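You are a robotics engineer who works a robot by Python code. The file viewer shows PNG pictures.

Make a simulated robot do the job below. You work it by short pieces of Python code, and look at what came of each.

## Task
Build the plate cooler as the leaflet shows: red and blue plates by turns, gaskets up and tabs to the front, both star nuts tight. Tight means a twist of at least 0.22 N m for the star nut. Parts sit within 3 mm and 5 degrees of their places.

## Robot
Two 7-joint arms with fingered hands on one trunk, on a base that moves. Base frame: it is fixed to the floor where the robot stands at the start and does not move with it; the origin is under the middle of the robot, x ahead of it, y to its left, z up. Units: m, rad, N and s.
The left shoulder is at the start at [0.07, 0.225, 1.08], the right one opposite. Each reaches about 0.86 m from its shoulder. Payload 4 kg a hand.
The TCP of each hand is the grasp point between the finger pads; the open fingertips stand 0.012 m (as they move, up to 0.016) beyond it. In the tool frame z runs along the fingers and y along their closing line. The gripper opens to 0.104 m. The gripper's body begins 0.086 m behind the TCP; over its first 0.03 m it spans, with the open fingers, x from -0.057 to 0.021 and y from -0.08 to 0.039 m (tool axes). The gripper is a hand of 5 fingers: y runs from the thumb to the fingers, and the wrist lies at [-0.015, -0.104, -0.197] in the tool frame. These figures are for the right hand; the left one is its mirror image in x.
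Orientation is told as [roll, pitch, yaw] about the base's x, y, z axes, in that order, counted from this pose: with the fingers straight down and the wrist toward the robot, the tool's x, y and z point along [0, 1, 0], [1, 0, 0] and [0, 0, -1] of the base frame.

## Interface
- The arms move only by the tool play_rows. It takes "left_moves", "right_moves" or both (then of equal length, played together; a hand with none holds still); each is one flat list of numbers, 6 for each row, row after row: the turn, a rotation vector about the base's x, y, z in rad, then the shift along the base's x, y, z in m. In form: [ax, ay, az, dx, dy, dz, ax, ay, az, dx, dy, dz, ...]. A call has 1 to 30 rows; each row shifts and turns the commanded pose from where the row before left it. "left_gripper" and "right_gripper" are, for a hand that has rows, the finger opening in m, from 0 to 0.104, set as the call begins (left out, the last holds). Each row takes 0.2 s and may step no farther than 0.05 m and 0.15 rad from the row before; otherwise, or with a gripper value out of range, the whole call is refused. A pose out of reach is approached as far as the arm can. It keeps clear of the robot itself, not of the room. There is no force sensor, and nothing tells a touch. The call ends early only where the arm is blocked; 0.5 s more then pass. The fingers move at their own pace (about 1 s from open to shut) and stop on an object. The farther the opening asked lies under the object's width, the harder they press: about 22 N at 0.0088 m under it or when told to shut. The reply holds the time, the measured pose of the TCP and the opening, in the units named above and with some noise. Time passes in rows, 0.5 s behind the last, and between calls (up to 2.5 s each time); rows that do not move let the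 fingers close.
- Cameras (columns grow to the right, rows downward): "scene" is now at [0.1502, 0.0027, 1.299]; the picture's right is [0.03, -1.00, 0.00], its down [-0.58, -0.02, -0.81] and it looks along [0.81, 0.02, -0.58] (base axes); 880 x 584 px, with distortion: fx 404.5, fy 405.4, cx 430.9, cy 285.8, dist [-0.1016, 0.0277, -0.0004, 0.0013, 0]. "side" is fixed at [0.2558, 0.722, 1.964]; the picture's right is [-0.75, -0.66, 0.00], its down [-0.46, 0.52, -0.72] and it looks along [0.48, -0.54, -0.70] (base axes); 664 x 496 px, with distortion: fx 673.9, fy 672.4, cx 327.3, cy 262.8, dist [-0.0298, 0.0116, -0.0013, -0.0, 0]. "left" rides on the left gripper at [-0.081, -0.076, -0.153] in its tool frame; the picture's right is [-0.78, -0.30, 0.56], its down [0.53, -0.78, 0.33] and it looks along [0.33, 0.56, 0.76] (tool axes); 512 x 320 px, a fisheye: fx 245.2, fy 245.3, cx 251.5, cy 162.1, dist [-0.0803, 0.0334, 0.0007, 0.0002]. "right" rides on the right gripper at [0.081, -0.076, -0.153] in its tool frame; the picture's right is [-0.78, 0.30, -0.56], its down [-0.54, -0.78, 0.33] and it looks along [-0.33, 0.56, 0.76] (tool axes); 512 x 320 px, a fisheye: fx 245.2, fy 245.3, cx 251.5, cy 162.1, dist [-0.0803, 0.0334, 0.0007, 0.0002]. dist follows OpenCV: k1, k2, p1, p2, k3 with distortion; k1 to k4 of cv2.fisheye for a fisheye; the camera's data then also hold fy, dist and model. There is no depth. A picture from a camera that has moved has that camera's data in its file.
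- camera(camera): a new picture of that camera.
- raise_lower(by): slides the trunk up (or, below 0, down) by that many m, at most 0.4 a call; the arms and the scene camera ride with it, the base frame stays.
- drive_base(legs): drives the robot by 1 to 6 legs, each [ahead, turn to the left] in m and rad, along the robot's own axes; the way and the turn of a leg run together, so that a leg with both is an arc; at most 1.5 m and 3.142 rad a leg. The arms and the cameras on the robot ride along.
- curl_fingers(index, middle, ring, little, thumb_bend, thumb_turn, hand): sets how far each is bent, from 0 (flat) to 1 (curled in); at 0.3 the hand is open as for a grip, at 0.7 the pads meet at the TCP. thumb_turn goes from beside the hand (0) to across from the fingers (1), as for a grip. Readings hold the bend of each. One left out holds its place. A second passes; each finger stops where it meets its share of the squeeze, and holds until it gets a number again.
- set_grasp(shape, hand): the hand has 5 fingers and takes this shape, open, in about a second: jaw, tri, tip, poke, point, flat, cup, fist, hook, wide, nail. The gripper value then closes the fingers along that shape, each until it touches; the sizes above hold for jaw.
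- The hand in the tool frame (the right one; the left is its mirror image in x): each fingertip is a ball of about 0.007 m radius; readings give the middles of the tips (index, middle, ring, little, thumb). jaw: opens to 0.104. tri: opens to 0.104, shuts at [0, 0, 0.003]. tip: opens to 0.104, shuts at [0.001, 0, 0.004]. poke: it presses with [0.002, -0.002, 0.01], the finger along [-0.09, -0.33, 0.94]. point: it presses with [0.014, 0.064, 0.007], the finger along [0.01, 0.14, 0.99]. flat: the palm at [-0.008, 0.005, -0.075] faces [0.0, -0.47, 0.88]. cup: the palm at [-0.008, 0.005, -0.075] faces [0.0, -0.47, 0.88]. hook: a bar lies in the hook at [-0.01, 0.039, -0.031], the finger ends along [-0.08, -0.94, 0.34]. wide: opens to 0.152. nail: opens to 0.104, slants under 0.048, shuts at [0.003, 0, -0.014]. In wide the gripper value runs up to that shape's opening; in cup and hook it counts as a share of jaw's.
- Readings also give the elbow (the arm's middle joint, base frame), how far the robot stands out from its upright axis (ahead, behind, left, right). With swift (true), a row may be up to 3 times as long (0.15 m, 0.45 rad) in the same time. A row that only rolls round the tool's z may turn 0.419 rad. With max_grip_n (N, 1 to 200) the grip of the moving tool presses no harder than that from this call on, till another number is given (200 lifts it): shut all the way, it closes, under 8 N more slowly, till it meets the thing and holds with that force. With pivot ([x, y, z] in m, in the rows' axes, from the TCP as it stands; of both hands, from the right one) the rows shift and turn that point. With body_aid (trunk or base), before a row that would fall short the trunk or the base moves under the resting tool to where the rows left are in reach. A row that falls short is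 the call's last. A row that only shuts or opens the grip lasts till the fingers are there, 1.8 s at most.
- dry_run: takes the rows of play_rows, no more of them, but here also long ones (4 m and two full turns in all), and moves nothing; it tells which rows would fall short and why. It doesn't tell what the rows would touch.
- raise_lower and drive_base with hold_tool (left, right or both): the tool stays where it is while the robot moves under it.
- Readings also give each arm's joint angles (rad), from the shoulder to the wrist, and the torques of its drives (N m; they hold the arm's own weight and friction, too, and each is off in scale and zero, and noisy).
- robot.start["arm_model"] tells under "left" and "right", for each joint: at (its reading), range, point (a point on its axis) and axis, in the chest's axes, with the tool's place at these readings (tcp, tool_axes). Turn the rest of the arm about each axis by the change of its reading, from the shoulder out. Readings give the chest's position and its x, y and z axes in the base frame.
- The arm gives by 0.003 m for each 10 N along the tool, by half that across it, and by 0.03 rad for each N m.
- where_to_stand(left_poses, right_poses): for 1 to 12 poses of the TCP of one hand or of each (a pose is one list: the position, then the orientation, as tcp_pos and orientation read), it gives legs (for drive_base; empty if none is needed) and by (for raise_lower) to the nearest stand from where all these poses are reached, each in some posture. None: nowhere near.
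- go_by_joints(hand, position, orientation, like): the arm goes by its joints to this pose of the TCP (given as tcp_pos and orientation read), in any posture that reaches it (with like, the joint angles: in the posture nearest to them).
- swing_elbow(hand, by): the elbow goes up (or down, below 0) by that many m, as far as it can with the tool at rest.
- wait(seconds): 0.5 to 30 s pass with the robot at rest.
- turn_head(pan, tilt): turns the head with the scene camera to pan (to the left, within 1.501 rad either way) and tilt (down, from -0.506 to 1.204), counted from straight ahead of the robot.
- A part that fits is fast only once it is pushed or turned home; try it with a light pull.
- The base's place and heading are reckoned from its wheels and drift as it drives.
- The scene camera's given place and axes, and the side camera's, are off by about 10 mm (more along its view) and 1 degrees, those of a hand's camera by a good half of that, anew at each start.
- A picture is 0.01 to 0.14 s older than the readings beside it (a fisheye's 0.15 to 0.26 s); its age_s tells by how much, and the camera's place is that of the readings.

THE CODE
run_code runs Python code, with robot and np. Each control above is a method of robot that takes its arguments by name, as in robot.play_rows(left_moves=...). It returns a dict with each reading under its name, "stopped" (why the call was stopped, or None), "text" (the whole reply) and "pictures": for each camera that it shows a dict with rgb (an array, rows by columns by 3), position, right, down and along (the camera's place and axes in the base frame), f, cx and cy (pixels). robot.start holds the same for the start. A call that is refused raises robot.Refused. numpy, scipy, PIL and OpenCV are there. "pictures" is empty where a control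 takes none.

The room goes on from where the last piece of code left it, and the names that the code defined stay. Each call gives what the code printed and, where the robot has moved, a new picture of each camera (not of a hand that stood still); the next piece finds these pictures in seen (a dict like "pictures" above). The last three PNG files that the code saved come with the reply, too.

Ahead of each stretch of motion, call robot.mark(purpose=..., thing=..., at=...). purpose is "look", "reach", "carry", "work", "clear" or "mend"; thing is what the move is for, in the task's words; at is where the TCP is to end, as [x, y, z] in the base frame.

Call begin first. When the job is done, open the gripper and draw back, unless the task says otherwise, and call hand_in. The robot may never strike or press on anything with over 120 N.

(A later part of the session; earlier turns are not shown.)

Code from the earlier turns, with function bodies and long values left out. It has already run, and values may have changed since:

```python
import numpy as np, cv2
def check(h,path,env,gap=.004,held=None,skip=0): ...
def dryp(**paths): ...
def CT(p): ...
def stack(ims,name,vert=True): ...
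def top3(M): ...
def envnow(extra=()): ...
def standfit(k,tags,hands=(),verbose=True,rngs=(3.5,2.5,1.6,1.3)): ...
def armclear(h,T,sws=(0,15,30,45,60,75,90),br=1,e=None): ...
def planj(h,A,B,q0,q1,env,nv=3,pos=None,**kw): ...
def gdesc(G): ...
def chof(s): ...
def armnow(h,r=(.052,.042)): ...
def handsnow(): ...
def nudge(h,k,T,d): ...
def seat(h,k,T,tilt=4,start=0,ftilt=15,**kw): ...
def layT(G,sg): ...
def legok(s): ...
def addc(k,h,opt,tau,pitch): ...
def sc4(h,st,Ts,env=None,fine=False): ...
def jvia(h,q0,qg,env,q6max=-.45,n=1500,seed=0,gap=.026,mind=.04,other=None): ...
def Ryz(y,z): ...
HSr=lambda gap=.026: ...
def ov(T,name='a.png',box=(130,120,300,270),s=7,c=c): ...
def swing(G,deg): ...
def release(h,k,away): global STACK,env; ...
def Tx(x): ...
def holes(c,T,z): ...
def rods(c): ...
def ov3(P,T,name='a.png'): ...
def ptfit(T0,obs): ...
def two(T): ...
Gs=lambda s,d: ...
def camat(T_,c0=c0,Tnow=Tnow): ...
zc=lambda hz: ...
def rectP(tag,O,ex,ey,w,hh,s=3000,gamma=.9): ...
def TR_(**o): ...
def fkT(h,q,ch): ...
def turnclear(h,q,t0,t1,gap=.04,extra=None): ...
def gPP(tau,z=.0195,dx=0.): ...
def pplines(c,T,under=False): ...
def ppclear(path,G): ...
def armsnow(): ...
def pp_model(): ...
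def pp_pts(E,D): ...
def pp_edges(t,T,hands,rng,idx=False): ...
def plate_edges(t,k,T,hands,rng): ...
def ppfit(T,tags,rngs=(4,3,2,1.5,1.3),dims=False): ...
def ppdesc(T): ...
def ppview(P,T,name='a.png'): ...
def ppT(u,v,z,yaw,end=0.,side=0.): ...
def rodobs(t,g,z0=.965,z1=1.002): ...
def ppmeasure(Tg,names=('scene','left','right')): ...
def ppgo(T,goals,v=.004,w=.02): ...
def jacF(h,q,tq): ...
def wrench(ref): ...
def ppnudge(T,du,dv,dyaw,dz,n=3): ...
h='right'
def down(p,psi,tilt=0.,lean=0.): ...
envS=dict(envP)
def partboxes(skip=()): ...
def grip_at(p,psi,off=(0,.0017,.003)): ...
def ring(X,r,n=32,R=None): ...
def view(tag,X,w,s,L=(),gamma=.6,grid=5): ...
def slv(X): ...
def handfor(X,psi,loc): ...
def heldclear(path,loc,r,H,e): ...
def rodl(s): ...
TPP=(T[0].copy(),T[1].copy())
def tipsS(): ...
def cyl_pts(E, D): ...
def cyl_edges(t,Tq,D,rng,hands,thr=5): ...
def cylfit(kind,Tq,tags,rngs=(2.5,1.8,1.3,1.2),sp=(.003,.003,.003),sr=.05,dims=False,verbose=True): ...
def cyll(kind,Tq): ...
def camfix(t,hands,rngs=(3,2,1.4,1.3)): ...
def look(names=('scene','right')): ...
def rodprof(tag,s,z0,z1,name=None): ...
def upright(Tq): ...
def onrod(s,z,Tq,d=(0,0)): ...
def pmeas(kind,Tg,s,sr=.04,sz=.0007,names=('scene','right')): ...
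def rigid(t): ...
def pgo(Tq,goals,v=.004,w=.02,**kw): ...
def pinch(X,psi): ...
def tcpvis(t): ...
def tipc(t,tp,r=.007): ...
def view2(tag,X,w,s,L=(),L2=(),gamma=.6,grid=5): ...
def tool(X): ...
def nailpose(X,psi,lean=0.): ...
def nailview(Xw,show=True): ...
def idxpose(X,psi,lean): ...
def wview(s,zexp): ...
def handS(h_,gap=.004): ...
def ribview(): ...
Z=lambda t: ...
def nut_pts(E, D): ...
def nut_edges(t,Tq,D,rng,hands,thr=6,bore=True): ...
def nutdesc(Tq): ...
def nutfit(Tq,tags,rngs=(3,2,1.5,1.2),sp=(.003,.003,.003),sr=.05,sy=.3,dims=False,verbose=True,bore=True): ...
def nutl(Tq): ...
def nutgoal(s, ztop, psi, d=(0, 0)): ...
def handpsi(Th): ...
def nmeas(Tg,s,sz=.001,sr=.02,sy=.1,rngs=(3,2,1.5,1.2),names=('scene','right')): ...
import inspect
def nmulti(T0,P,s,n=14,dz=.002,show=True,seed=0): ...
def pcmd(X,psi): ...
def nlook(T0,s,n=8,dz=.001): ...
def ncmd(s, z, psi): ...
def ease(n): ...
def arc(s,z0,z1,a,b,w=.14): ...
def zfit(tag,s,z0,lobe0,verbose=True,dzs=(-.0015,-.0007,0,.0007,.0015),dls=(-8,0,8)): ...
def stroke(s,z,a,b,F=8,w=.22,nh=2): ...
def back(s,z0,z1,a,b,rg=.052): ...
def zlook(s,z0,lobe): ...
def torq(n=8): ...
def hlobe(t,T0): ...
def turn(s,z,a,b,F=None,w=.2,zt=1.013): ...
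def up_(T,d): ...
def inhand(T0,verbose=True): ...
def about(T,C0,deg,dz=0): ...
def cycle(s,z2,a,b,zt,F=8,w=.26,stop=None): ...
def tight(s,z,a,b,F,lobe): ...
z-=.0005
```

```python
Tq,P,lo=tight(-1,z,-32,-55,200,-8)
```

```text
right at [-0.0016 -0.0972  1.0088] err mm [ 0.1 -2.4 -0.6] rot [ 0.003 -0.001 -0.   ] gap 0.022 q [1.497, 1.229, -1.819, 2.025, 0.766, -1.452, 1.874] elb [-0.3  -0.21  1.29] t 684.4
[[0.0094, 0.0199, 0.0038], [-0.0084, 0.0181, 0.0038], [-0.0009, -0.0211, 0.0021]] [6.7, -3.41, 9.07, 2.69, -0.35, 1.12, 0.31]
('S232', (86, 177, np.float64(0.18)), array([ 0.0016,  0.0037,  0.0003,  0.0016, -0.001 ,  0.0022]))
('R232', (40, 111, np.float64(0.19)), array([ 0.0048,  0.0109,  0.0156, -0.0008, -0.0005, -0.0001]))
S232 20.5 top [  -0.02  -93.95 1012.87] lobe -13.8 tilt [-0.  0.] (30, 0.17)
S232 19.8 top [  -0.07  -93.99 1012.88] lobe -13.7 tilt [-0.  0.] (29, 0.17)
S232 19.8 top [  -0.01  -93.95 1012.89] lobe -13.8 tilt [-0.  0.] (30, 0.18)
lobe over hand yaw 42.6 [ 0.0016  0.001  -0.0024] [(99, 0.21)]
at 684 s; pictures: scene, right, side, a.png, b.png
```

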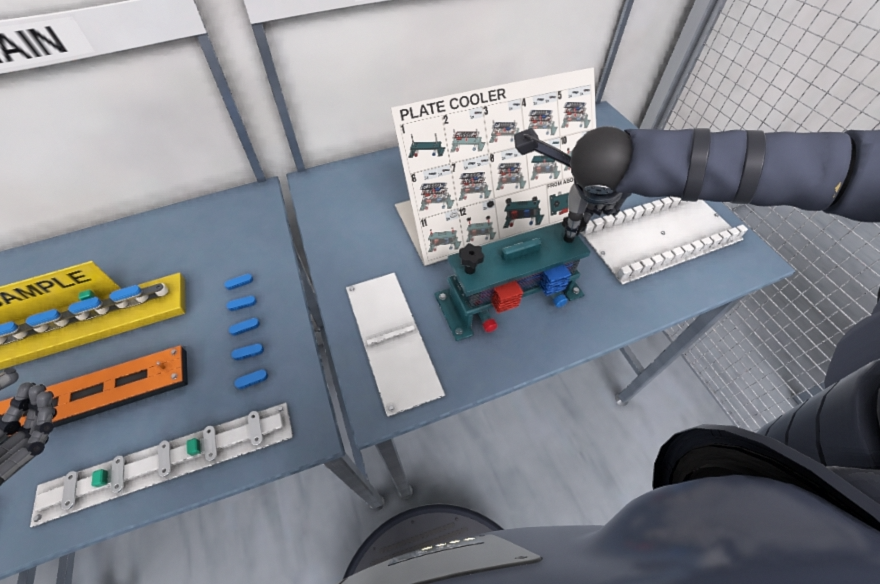

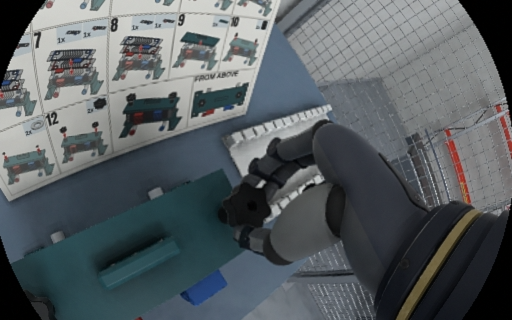

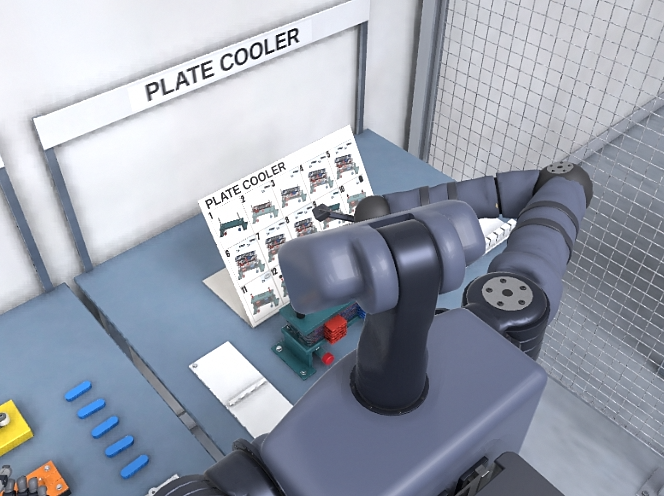

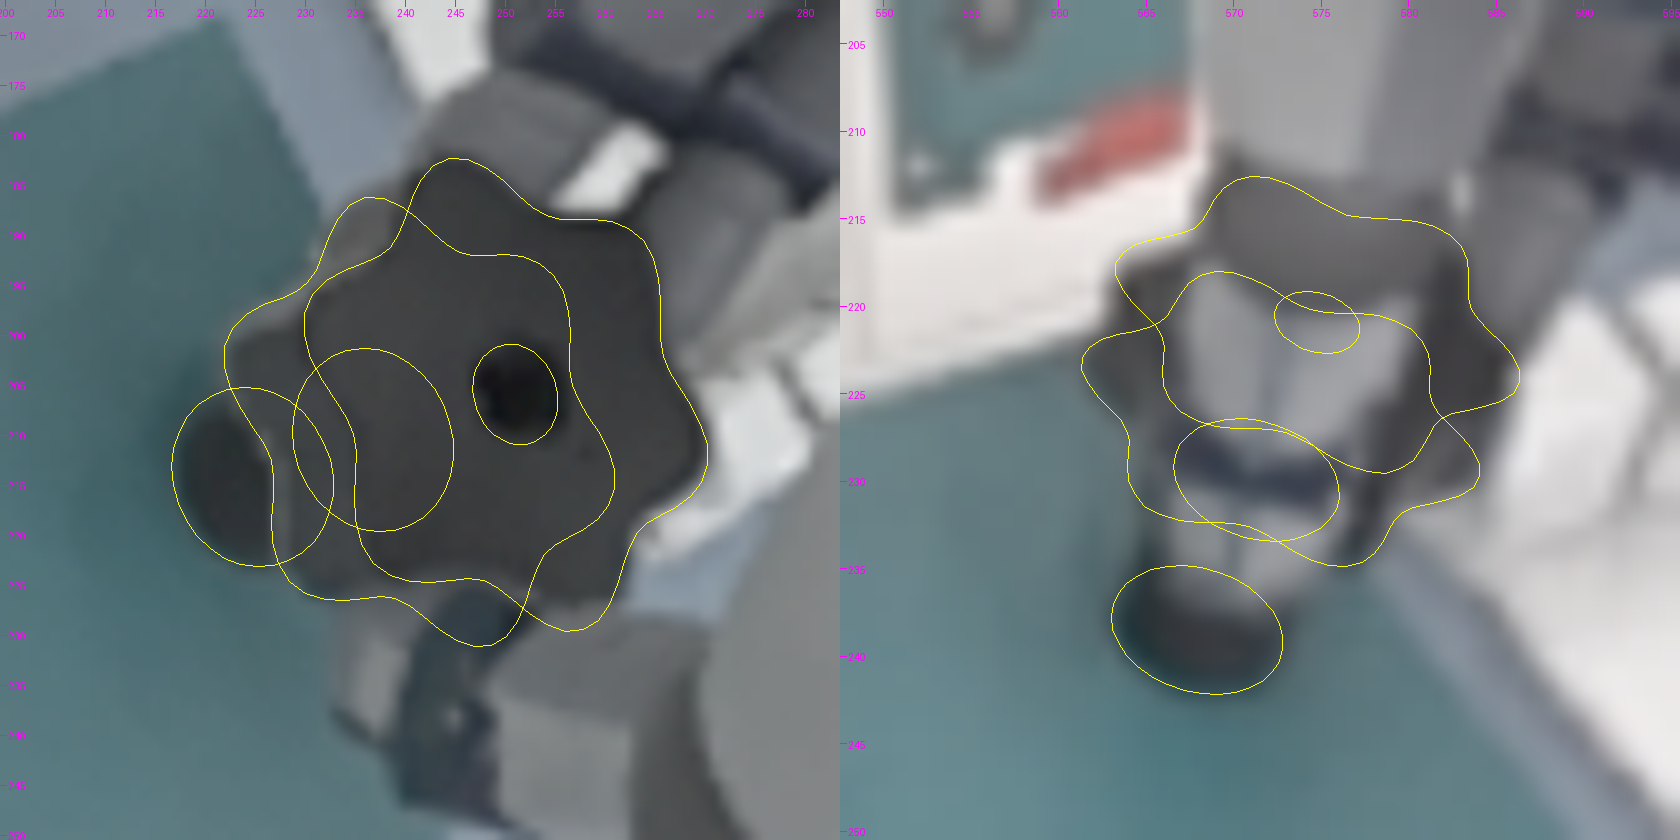

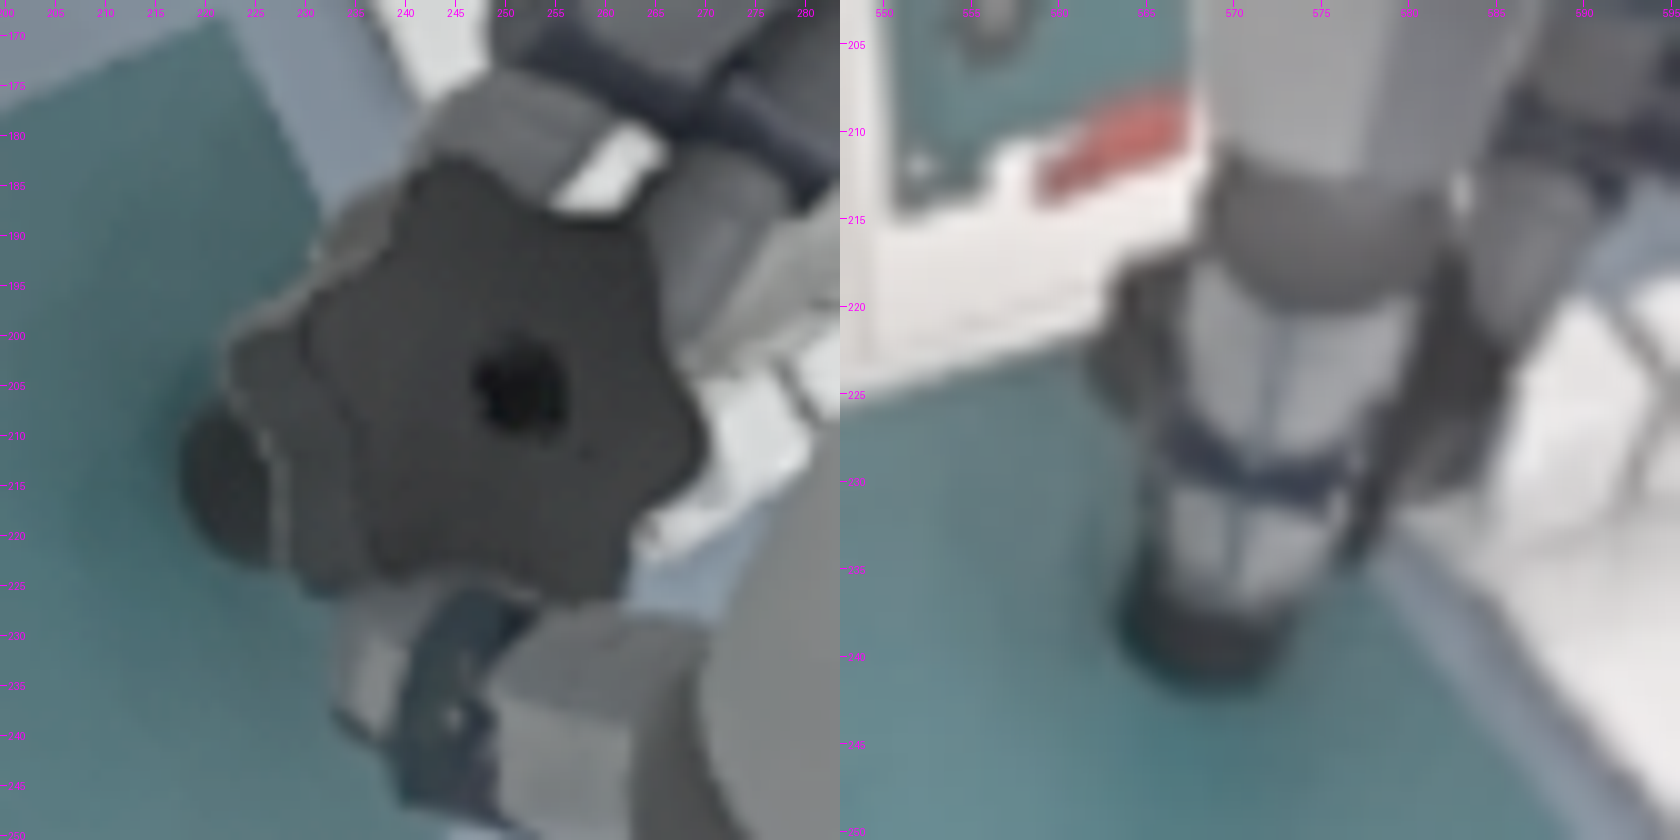

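```python
pp_=arc(-1,z,z,-55,-105,w=.06);d=dryp(right=pp_);print(d,check(h,pp_,envS,gap=.029))
if d.startswith('every'):
    Tq,P,lo=tight(-1,z,-55,-80,200,-36)
```

```text
every row is in reach ((np.float64(0.0081), 'rodR', 1), (9, None, 0))
right at [-0.0024 -0.0951  1.0079] err mm [-0.7 -0.3 -1.5] rot [ 0.007  0.    -0.003] gap 0.022 q [1.478, 1.087, -1.782, 1.901, 0.923, -1.703, 2.232] elb [-0.26 -0.2   1.29] t 686.8
[[0.0094, 0.0199, 0.0038], [-0.0084, 0.0181, 0.0038], [-0.0009, -0.0211, 0.0021]] [8.13, -2.99, 8.93, 1.16, -0.43, 0.92, 0.22]
('S233', (68, 179, np.float64(0.18)), array([ 0.0016,  0.0041,  0.0007,  0.0015, -0.0007,  0.0027]))
('R233', (38, 74, np.float64(0.28)), array([ 0.0004, -0.0025,  0.0156, -0.0021,  0.0007,  0.0005]))
S233 31.9 top [  -0.16  -94.07 1013.24] lobe -35.2 tilt [ 0.4 -3.8] (45, 0.16)
S233 30.1 top [   0.04  -93.92 1012.69] lobe -34.6 tilt [ 0.2 -0.3] (44, 0.17)
S233 30.1 top [  -0.12  -94.03 1013.21] lobe -34.8 tilt [ 0.4 -3.8] (44, 0.17)
lobe over hand yaw 42.3 [ 0.0029 -0.     -0.0044] [(97, 0.24)]
at 687 s; pictures: scene, right, side, a.png, b.png
```

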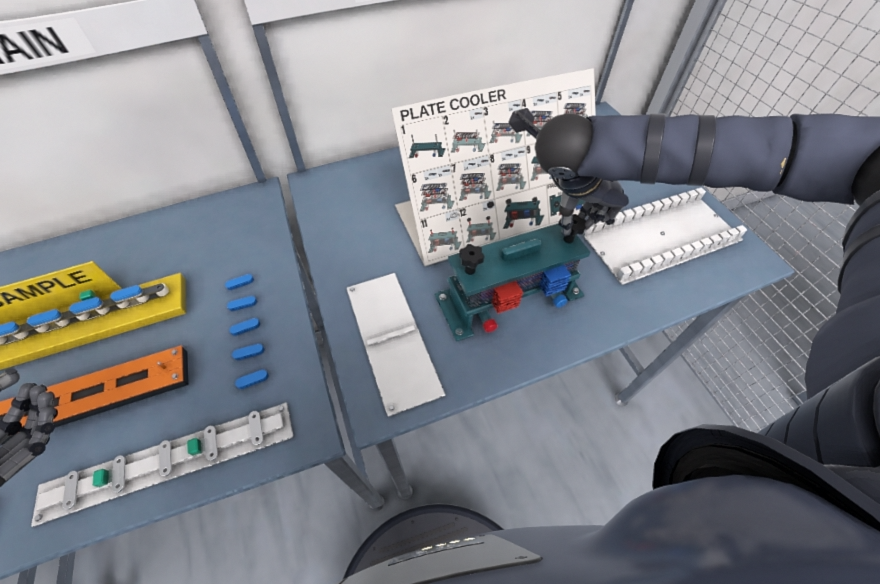

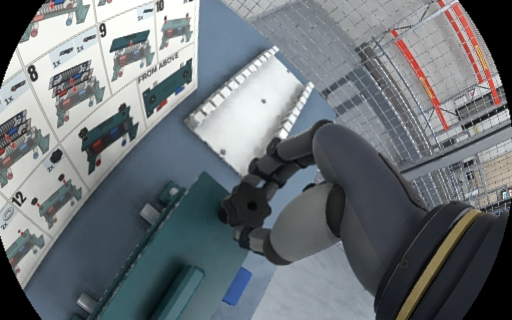

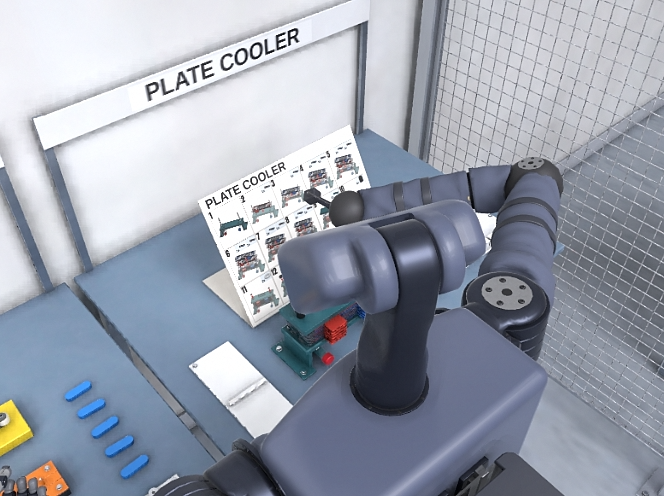

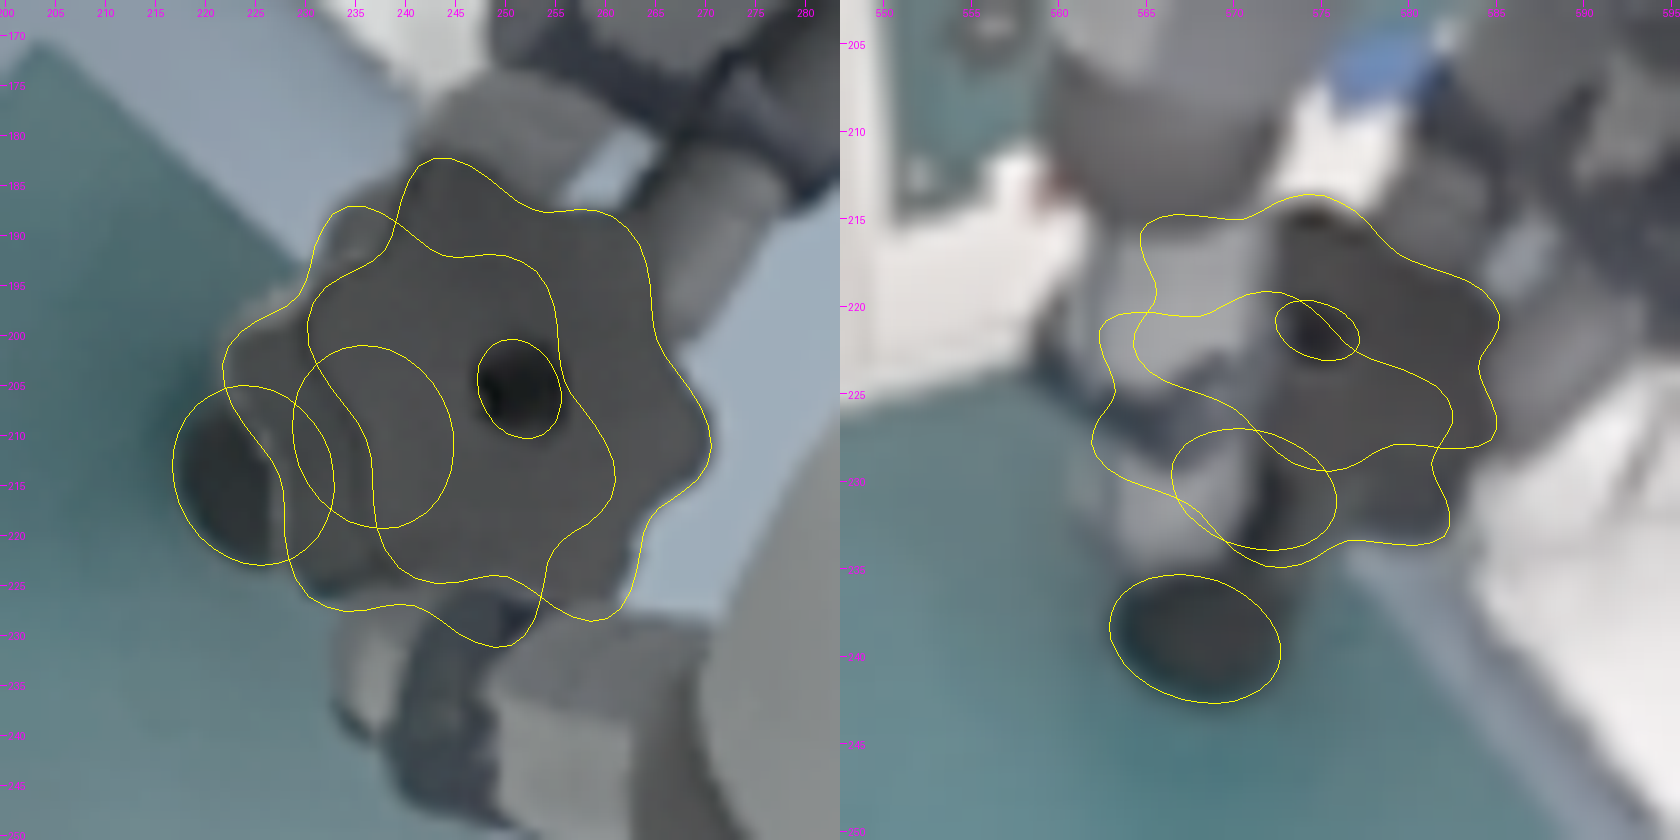

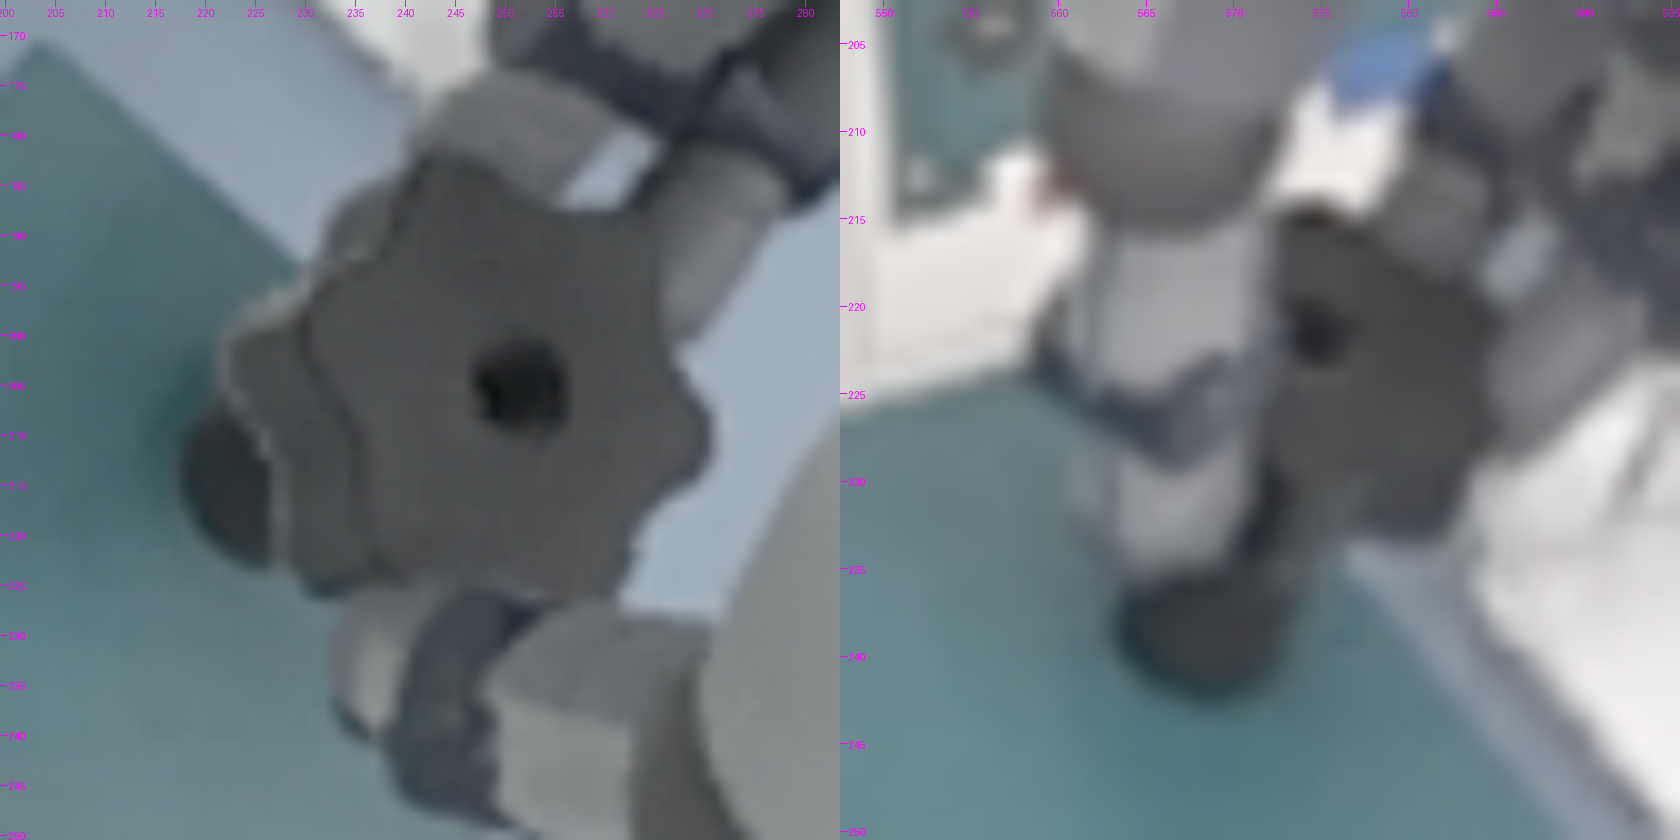

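```python
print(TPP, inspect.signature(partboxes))
cs=CT('S233');print(type(cs), list(cs.keys()) if isinstance(cs,dict) else '')
X=np.array([-.02,.0,.94])
stack([view('S206',X,85,10,[],.6,grid=20),view('S233',X,85,10,[],.6,grid=20)],'a.png',False)
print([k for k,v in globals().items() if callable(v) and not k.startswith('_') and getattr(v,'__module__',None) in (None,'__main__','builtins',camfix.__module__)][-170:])
```

```text
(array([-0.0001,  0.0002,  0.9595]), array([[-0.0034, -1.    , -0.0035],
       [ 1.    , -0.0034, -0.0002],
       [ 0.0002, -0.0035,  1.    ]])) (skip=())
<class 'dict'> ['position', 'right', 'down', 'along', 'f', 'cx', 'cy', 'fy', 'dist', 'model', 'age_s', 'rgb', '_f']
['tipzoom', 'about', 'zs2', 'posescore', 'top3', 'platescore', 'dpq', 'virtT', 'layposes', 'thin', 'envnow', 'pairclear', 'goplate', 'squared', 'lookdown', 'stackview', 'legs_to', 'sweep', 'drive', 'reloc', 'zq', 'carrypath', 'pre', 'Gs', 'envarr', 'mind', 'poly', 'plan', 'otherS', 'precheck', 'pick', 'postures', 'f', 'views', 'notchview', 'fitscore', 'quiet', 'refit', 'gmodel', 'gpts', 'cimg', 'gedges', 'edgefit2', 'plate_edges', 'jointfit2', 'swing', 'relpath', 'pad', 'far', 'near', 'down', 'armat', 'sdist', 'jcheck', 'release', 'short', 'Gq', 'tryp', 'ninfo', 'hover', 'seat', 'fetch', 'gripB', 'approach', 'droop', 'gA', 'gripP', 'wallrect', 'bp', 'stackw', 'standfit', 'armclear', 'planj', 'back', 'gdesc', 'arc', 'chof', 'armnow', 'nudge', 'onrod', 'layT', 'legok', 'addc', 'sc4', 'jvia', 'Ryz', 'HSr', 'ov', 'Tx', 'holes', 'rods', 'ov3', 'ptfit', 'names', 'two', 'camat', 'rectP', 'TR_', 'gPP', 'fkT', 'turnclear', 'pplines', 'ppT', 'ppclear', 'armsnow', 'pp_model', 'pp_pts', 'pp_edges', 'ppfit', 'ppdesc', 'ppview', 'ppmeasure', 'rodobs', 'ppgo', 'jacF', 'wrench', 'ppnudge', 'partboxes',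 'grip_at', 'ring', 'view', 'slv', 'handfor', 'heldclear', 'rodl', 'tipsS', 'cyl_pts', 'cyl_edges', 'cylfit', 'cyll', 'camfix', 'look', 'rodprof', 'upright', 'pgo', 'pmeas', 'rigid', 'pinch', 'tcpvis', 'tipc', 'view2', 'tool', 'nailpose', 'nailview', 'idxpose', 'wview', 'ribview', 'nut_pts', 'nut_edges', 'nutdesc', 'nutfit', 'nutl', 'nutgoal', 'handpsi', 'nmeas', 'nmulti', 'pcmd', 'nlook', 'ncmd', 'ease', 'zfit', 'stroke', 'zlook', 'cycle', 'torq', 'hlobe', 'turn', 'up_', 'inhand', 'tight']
at 687 s; pictures: none, as the robot has not moved
```

```python
im=[view('S206',X,85,10,[],.6,grid=20),view('S233',X,85,10,[],.6,grid=20)]
print([type(i) for i in im],[getattr(i,'size',None) for i in im])
```

```text
[<class 'PIL.Image.Image'>, <class 'PIL.Image.Image'>] [(1700, 1700), (1700, 1700)]
at 687 s; pictures: none, as the robot has not moved
```

```python
stack([view('S206',X,85,5,[],.6,grid=20),view('S233',X,85,5,[],.6,grid=20)],'a.png',False)
for tg in (['S205','R205'],['S206'],['S229','R229'],['S230','R230'],['S231','R231'],['S233']):
    try:
        r=ppfit(TPP,tg,rngs=(3,2,1.5,1.3));print(tg)
    except Exception as e: print(tg,e)
```

```text
[('S205', 179, np.float64(0.19)), ('R205', 129, np.float64(0.19))] 
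['S205', 'R205']
[('S206', 179, np.float64(0.19))] 
['S206']
[('S229', 179, np.float64(0.19)), ('R229', 128, np.float64(0.27))] 
['S229', 'R229']
[('S230', 179, np.float64(0.12)), ('R230', 105, np.float64(0.22))] 
['S230', 'R230']
[('S231', 179, np.float64(0.18)), ('R231', 93, np.float64(0.37))] 
['S231', 'R231']
[('S233', 179, np.float64(0.17))] 
['S233']
at 687 s; pictures: a.png
```

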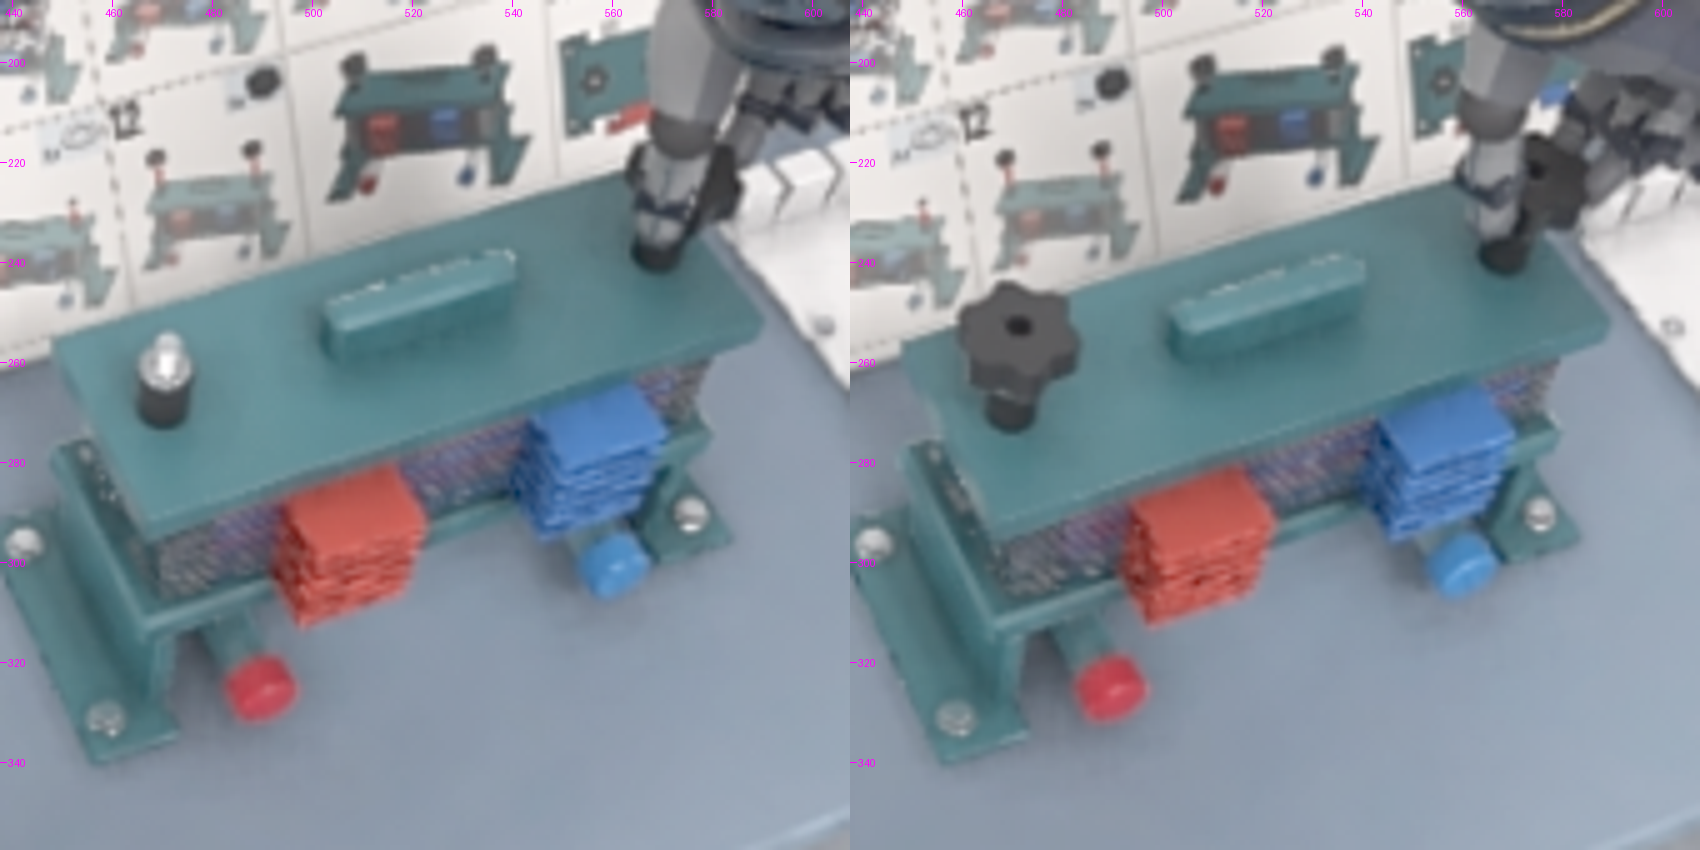

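```python
Tq,P,lo=tight(-1,z,-80,-103,200,-56)
```

```text
right at [-0.0024 -0.0947  1.0083] err mm [-0.7  0.1 -1.1] rot [-0.002 -0.003  0.01 ] gap 0.0218 q [1.433, 0.984, -1.705, 1.745, 1.077, -1.871, 2.517] elb [-0.23 -0.18  1.28] t 689.5
[[0.009, 0.0186, 0.0041], [-0.0073, 0.0201, 0.0038], [-0.0058, -0.0205, 0.0019]] [9.44, -1.39, 8.69, 1.15, -0.14, 0.23, 0.29]
('S234', (60, 180, np.float64(0.15)), array([ 0.002 ,  0.0053,  0.0006,  0.0022, -0.001 ,  0.0034]))
('R234', (34, 90, np.float64(0.21)), array([ 0.0052,  0.0056,  0.0009, -0.0002, -0.0008, -0.0003]))
S234 33.5 top [   0.5   -93.89 1012.45] lobe -48.0 tilt [ 4.1 -0.1] (44, 0.14)
S234 21.6 top [   0.07  -93.89 1012.87] lobe -47.2 tilt [4.4 0.5] (45, 0.26)
S234 19.6 top [  -0.15  -94.07 1012.57] lobe -41.1 tilt [ 0.2 -0.1] (46, 0.29)
lobe over hand yaw 56.3 [ 0.0009  0.0009 -0.0038] [(103, 0.22)]
at 689 s; pictures: scene, right, side, a.png, b.png
```

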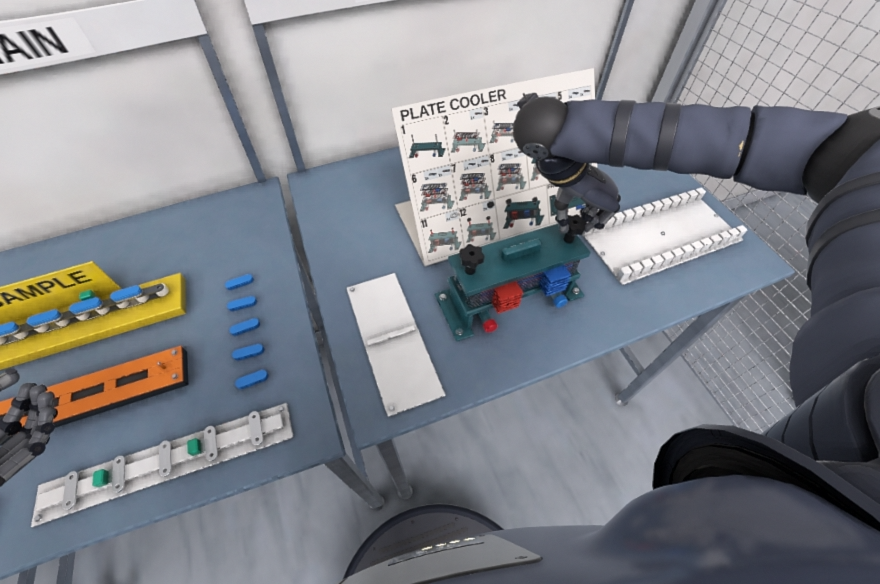

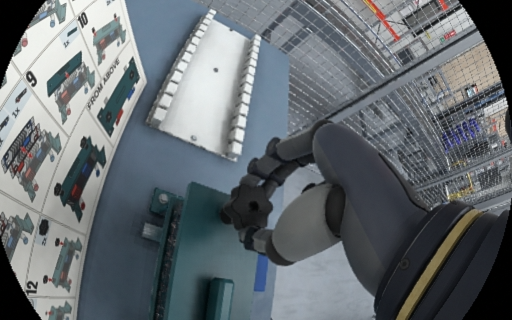

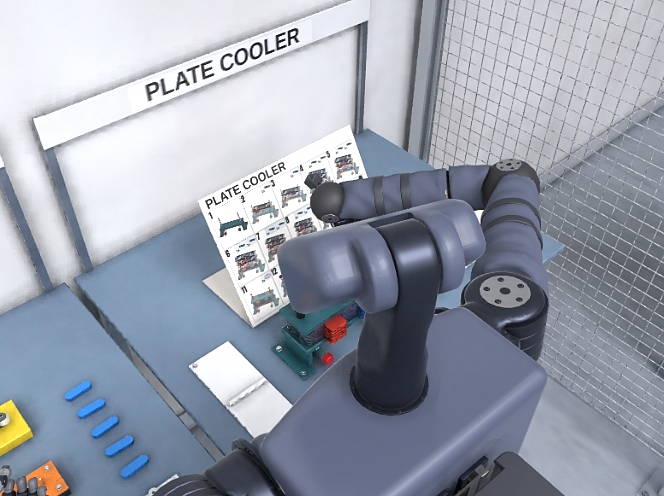

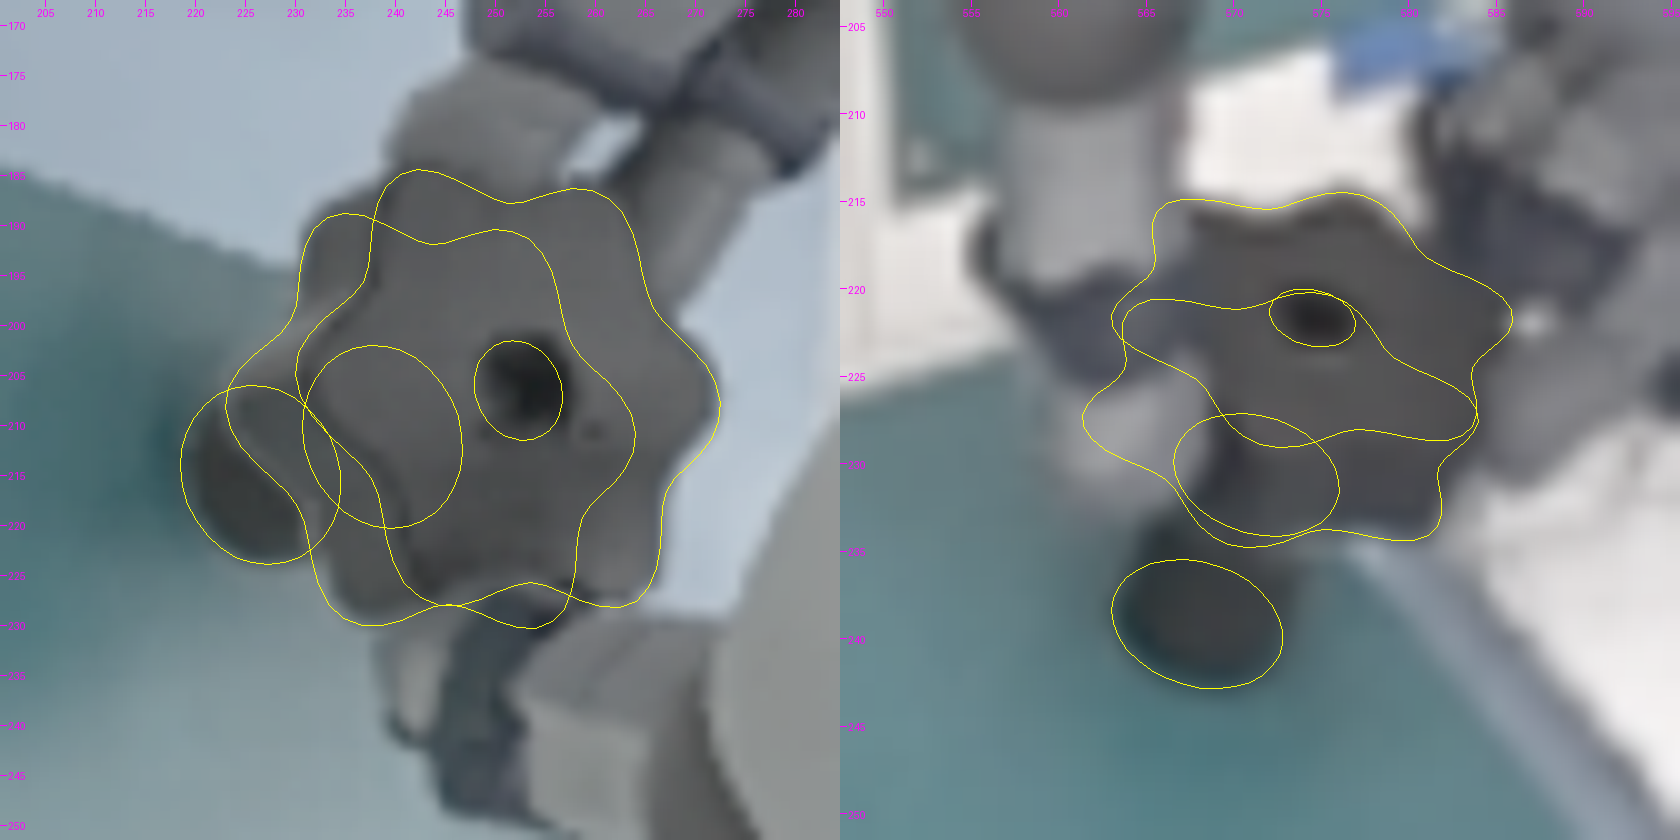

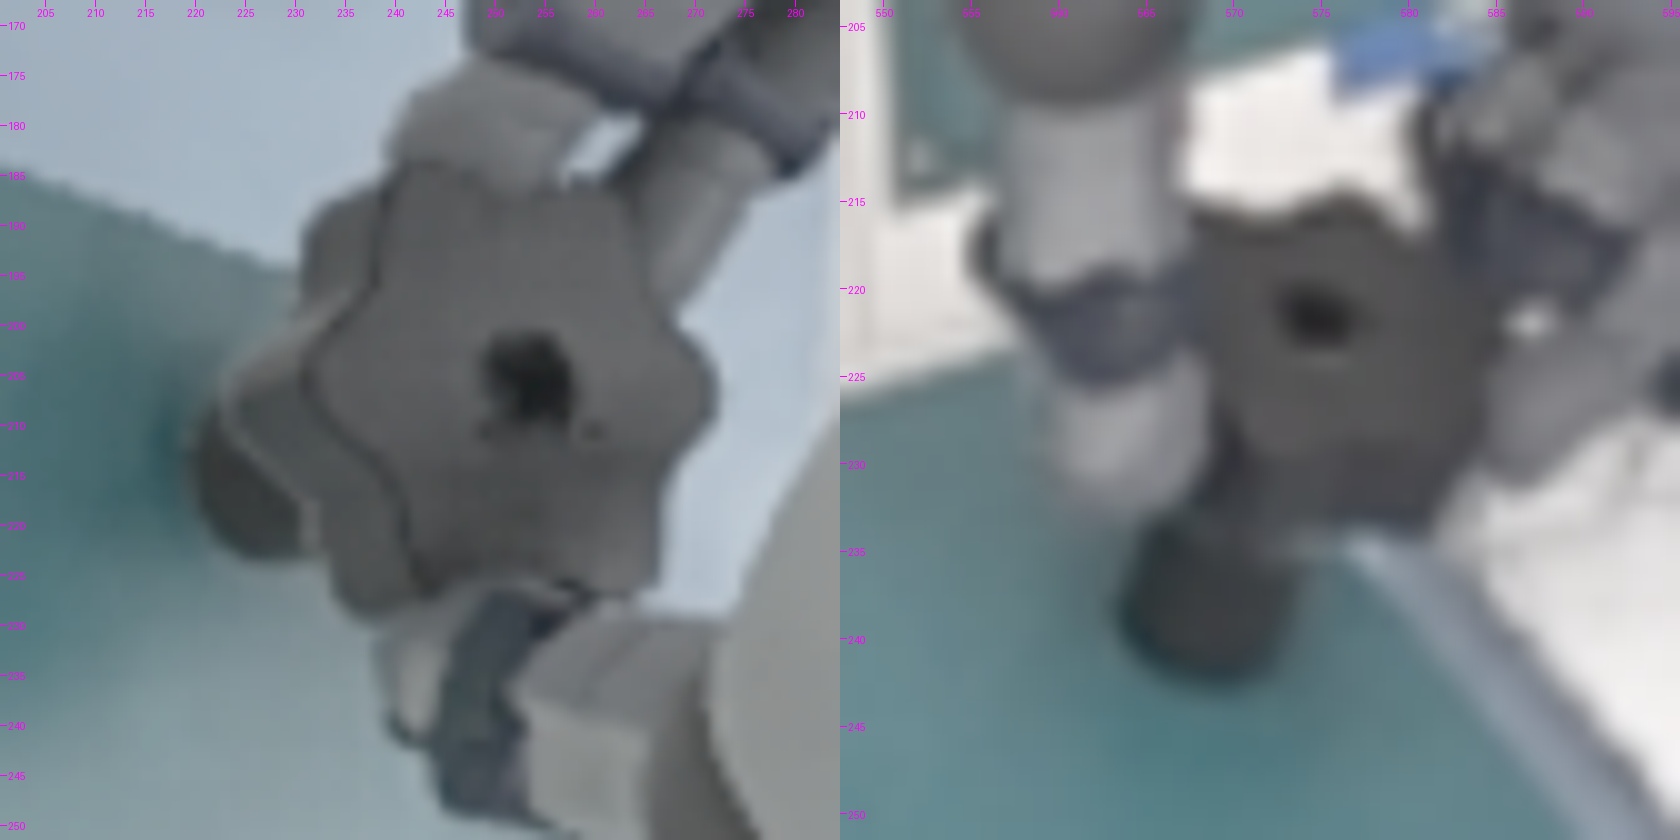

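```python
pp_=arc(-1,z,z,-103,-112,w=.06);d=dryp(right=pp_);print(d)
if d.startswith('every'):
    Tq,P,lo=tight(-1,z,-103,-112,200,-48)
```

```text
every row is in reach
right at [-0.0024 -0.0946  1.0081] err mm [-0.7  0.2 -1.3] rot [ 0.001 -0.001  0.017] gap 0.0216 q [1.454, 0.953, -1.717, 1.681, 1.164, -1.906, 2.63] elb [-0.22 -0.17  1.28] t 691.2
[[0.0115, 0.0185, 0.0041], [-0.0092, 0.0188, 0.0042], [-0.008, -0.0195, 0.0027]] [9.59, -1.39, 8.4, 0.42, 0.12, -0.14, 0.37]
('S235', (60, 180, np.float64(0.17)), array([ 0.002 ,  0.0052,  0.0008,  0.002 , -0.0011,  0.0034]))
('R235', (30, 86, np.float64(0.21)), array([ 0.0016, -0.0005,  0.0058, -0.0016,  0.0004,  0.0005]))
S235 17.1 top [  -0.1   -94.03 1012.52] lobe -43.4 tilt [ 0.1 -0.1] (40, 0.29)
S235 16.4 top [  -0.09  -94.01 1012.49] lobe -43.8 tilt [ 0.1 -0.1] (40, 0.3)
S235 16.4 top [  -0.13  -94.05 1012.53] lobe -43.3 tilt [ 0.1 -0.1] (40, 0.3)
lobe over hand yaw 4.8 [ 0.0008  0.0008 -0.004 ] [(96, 0.23)]
at 691 s; pictures: scene, right, side, a.png, b.png
```

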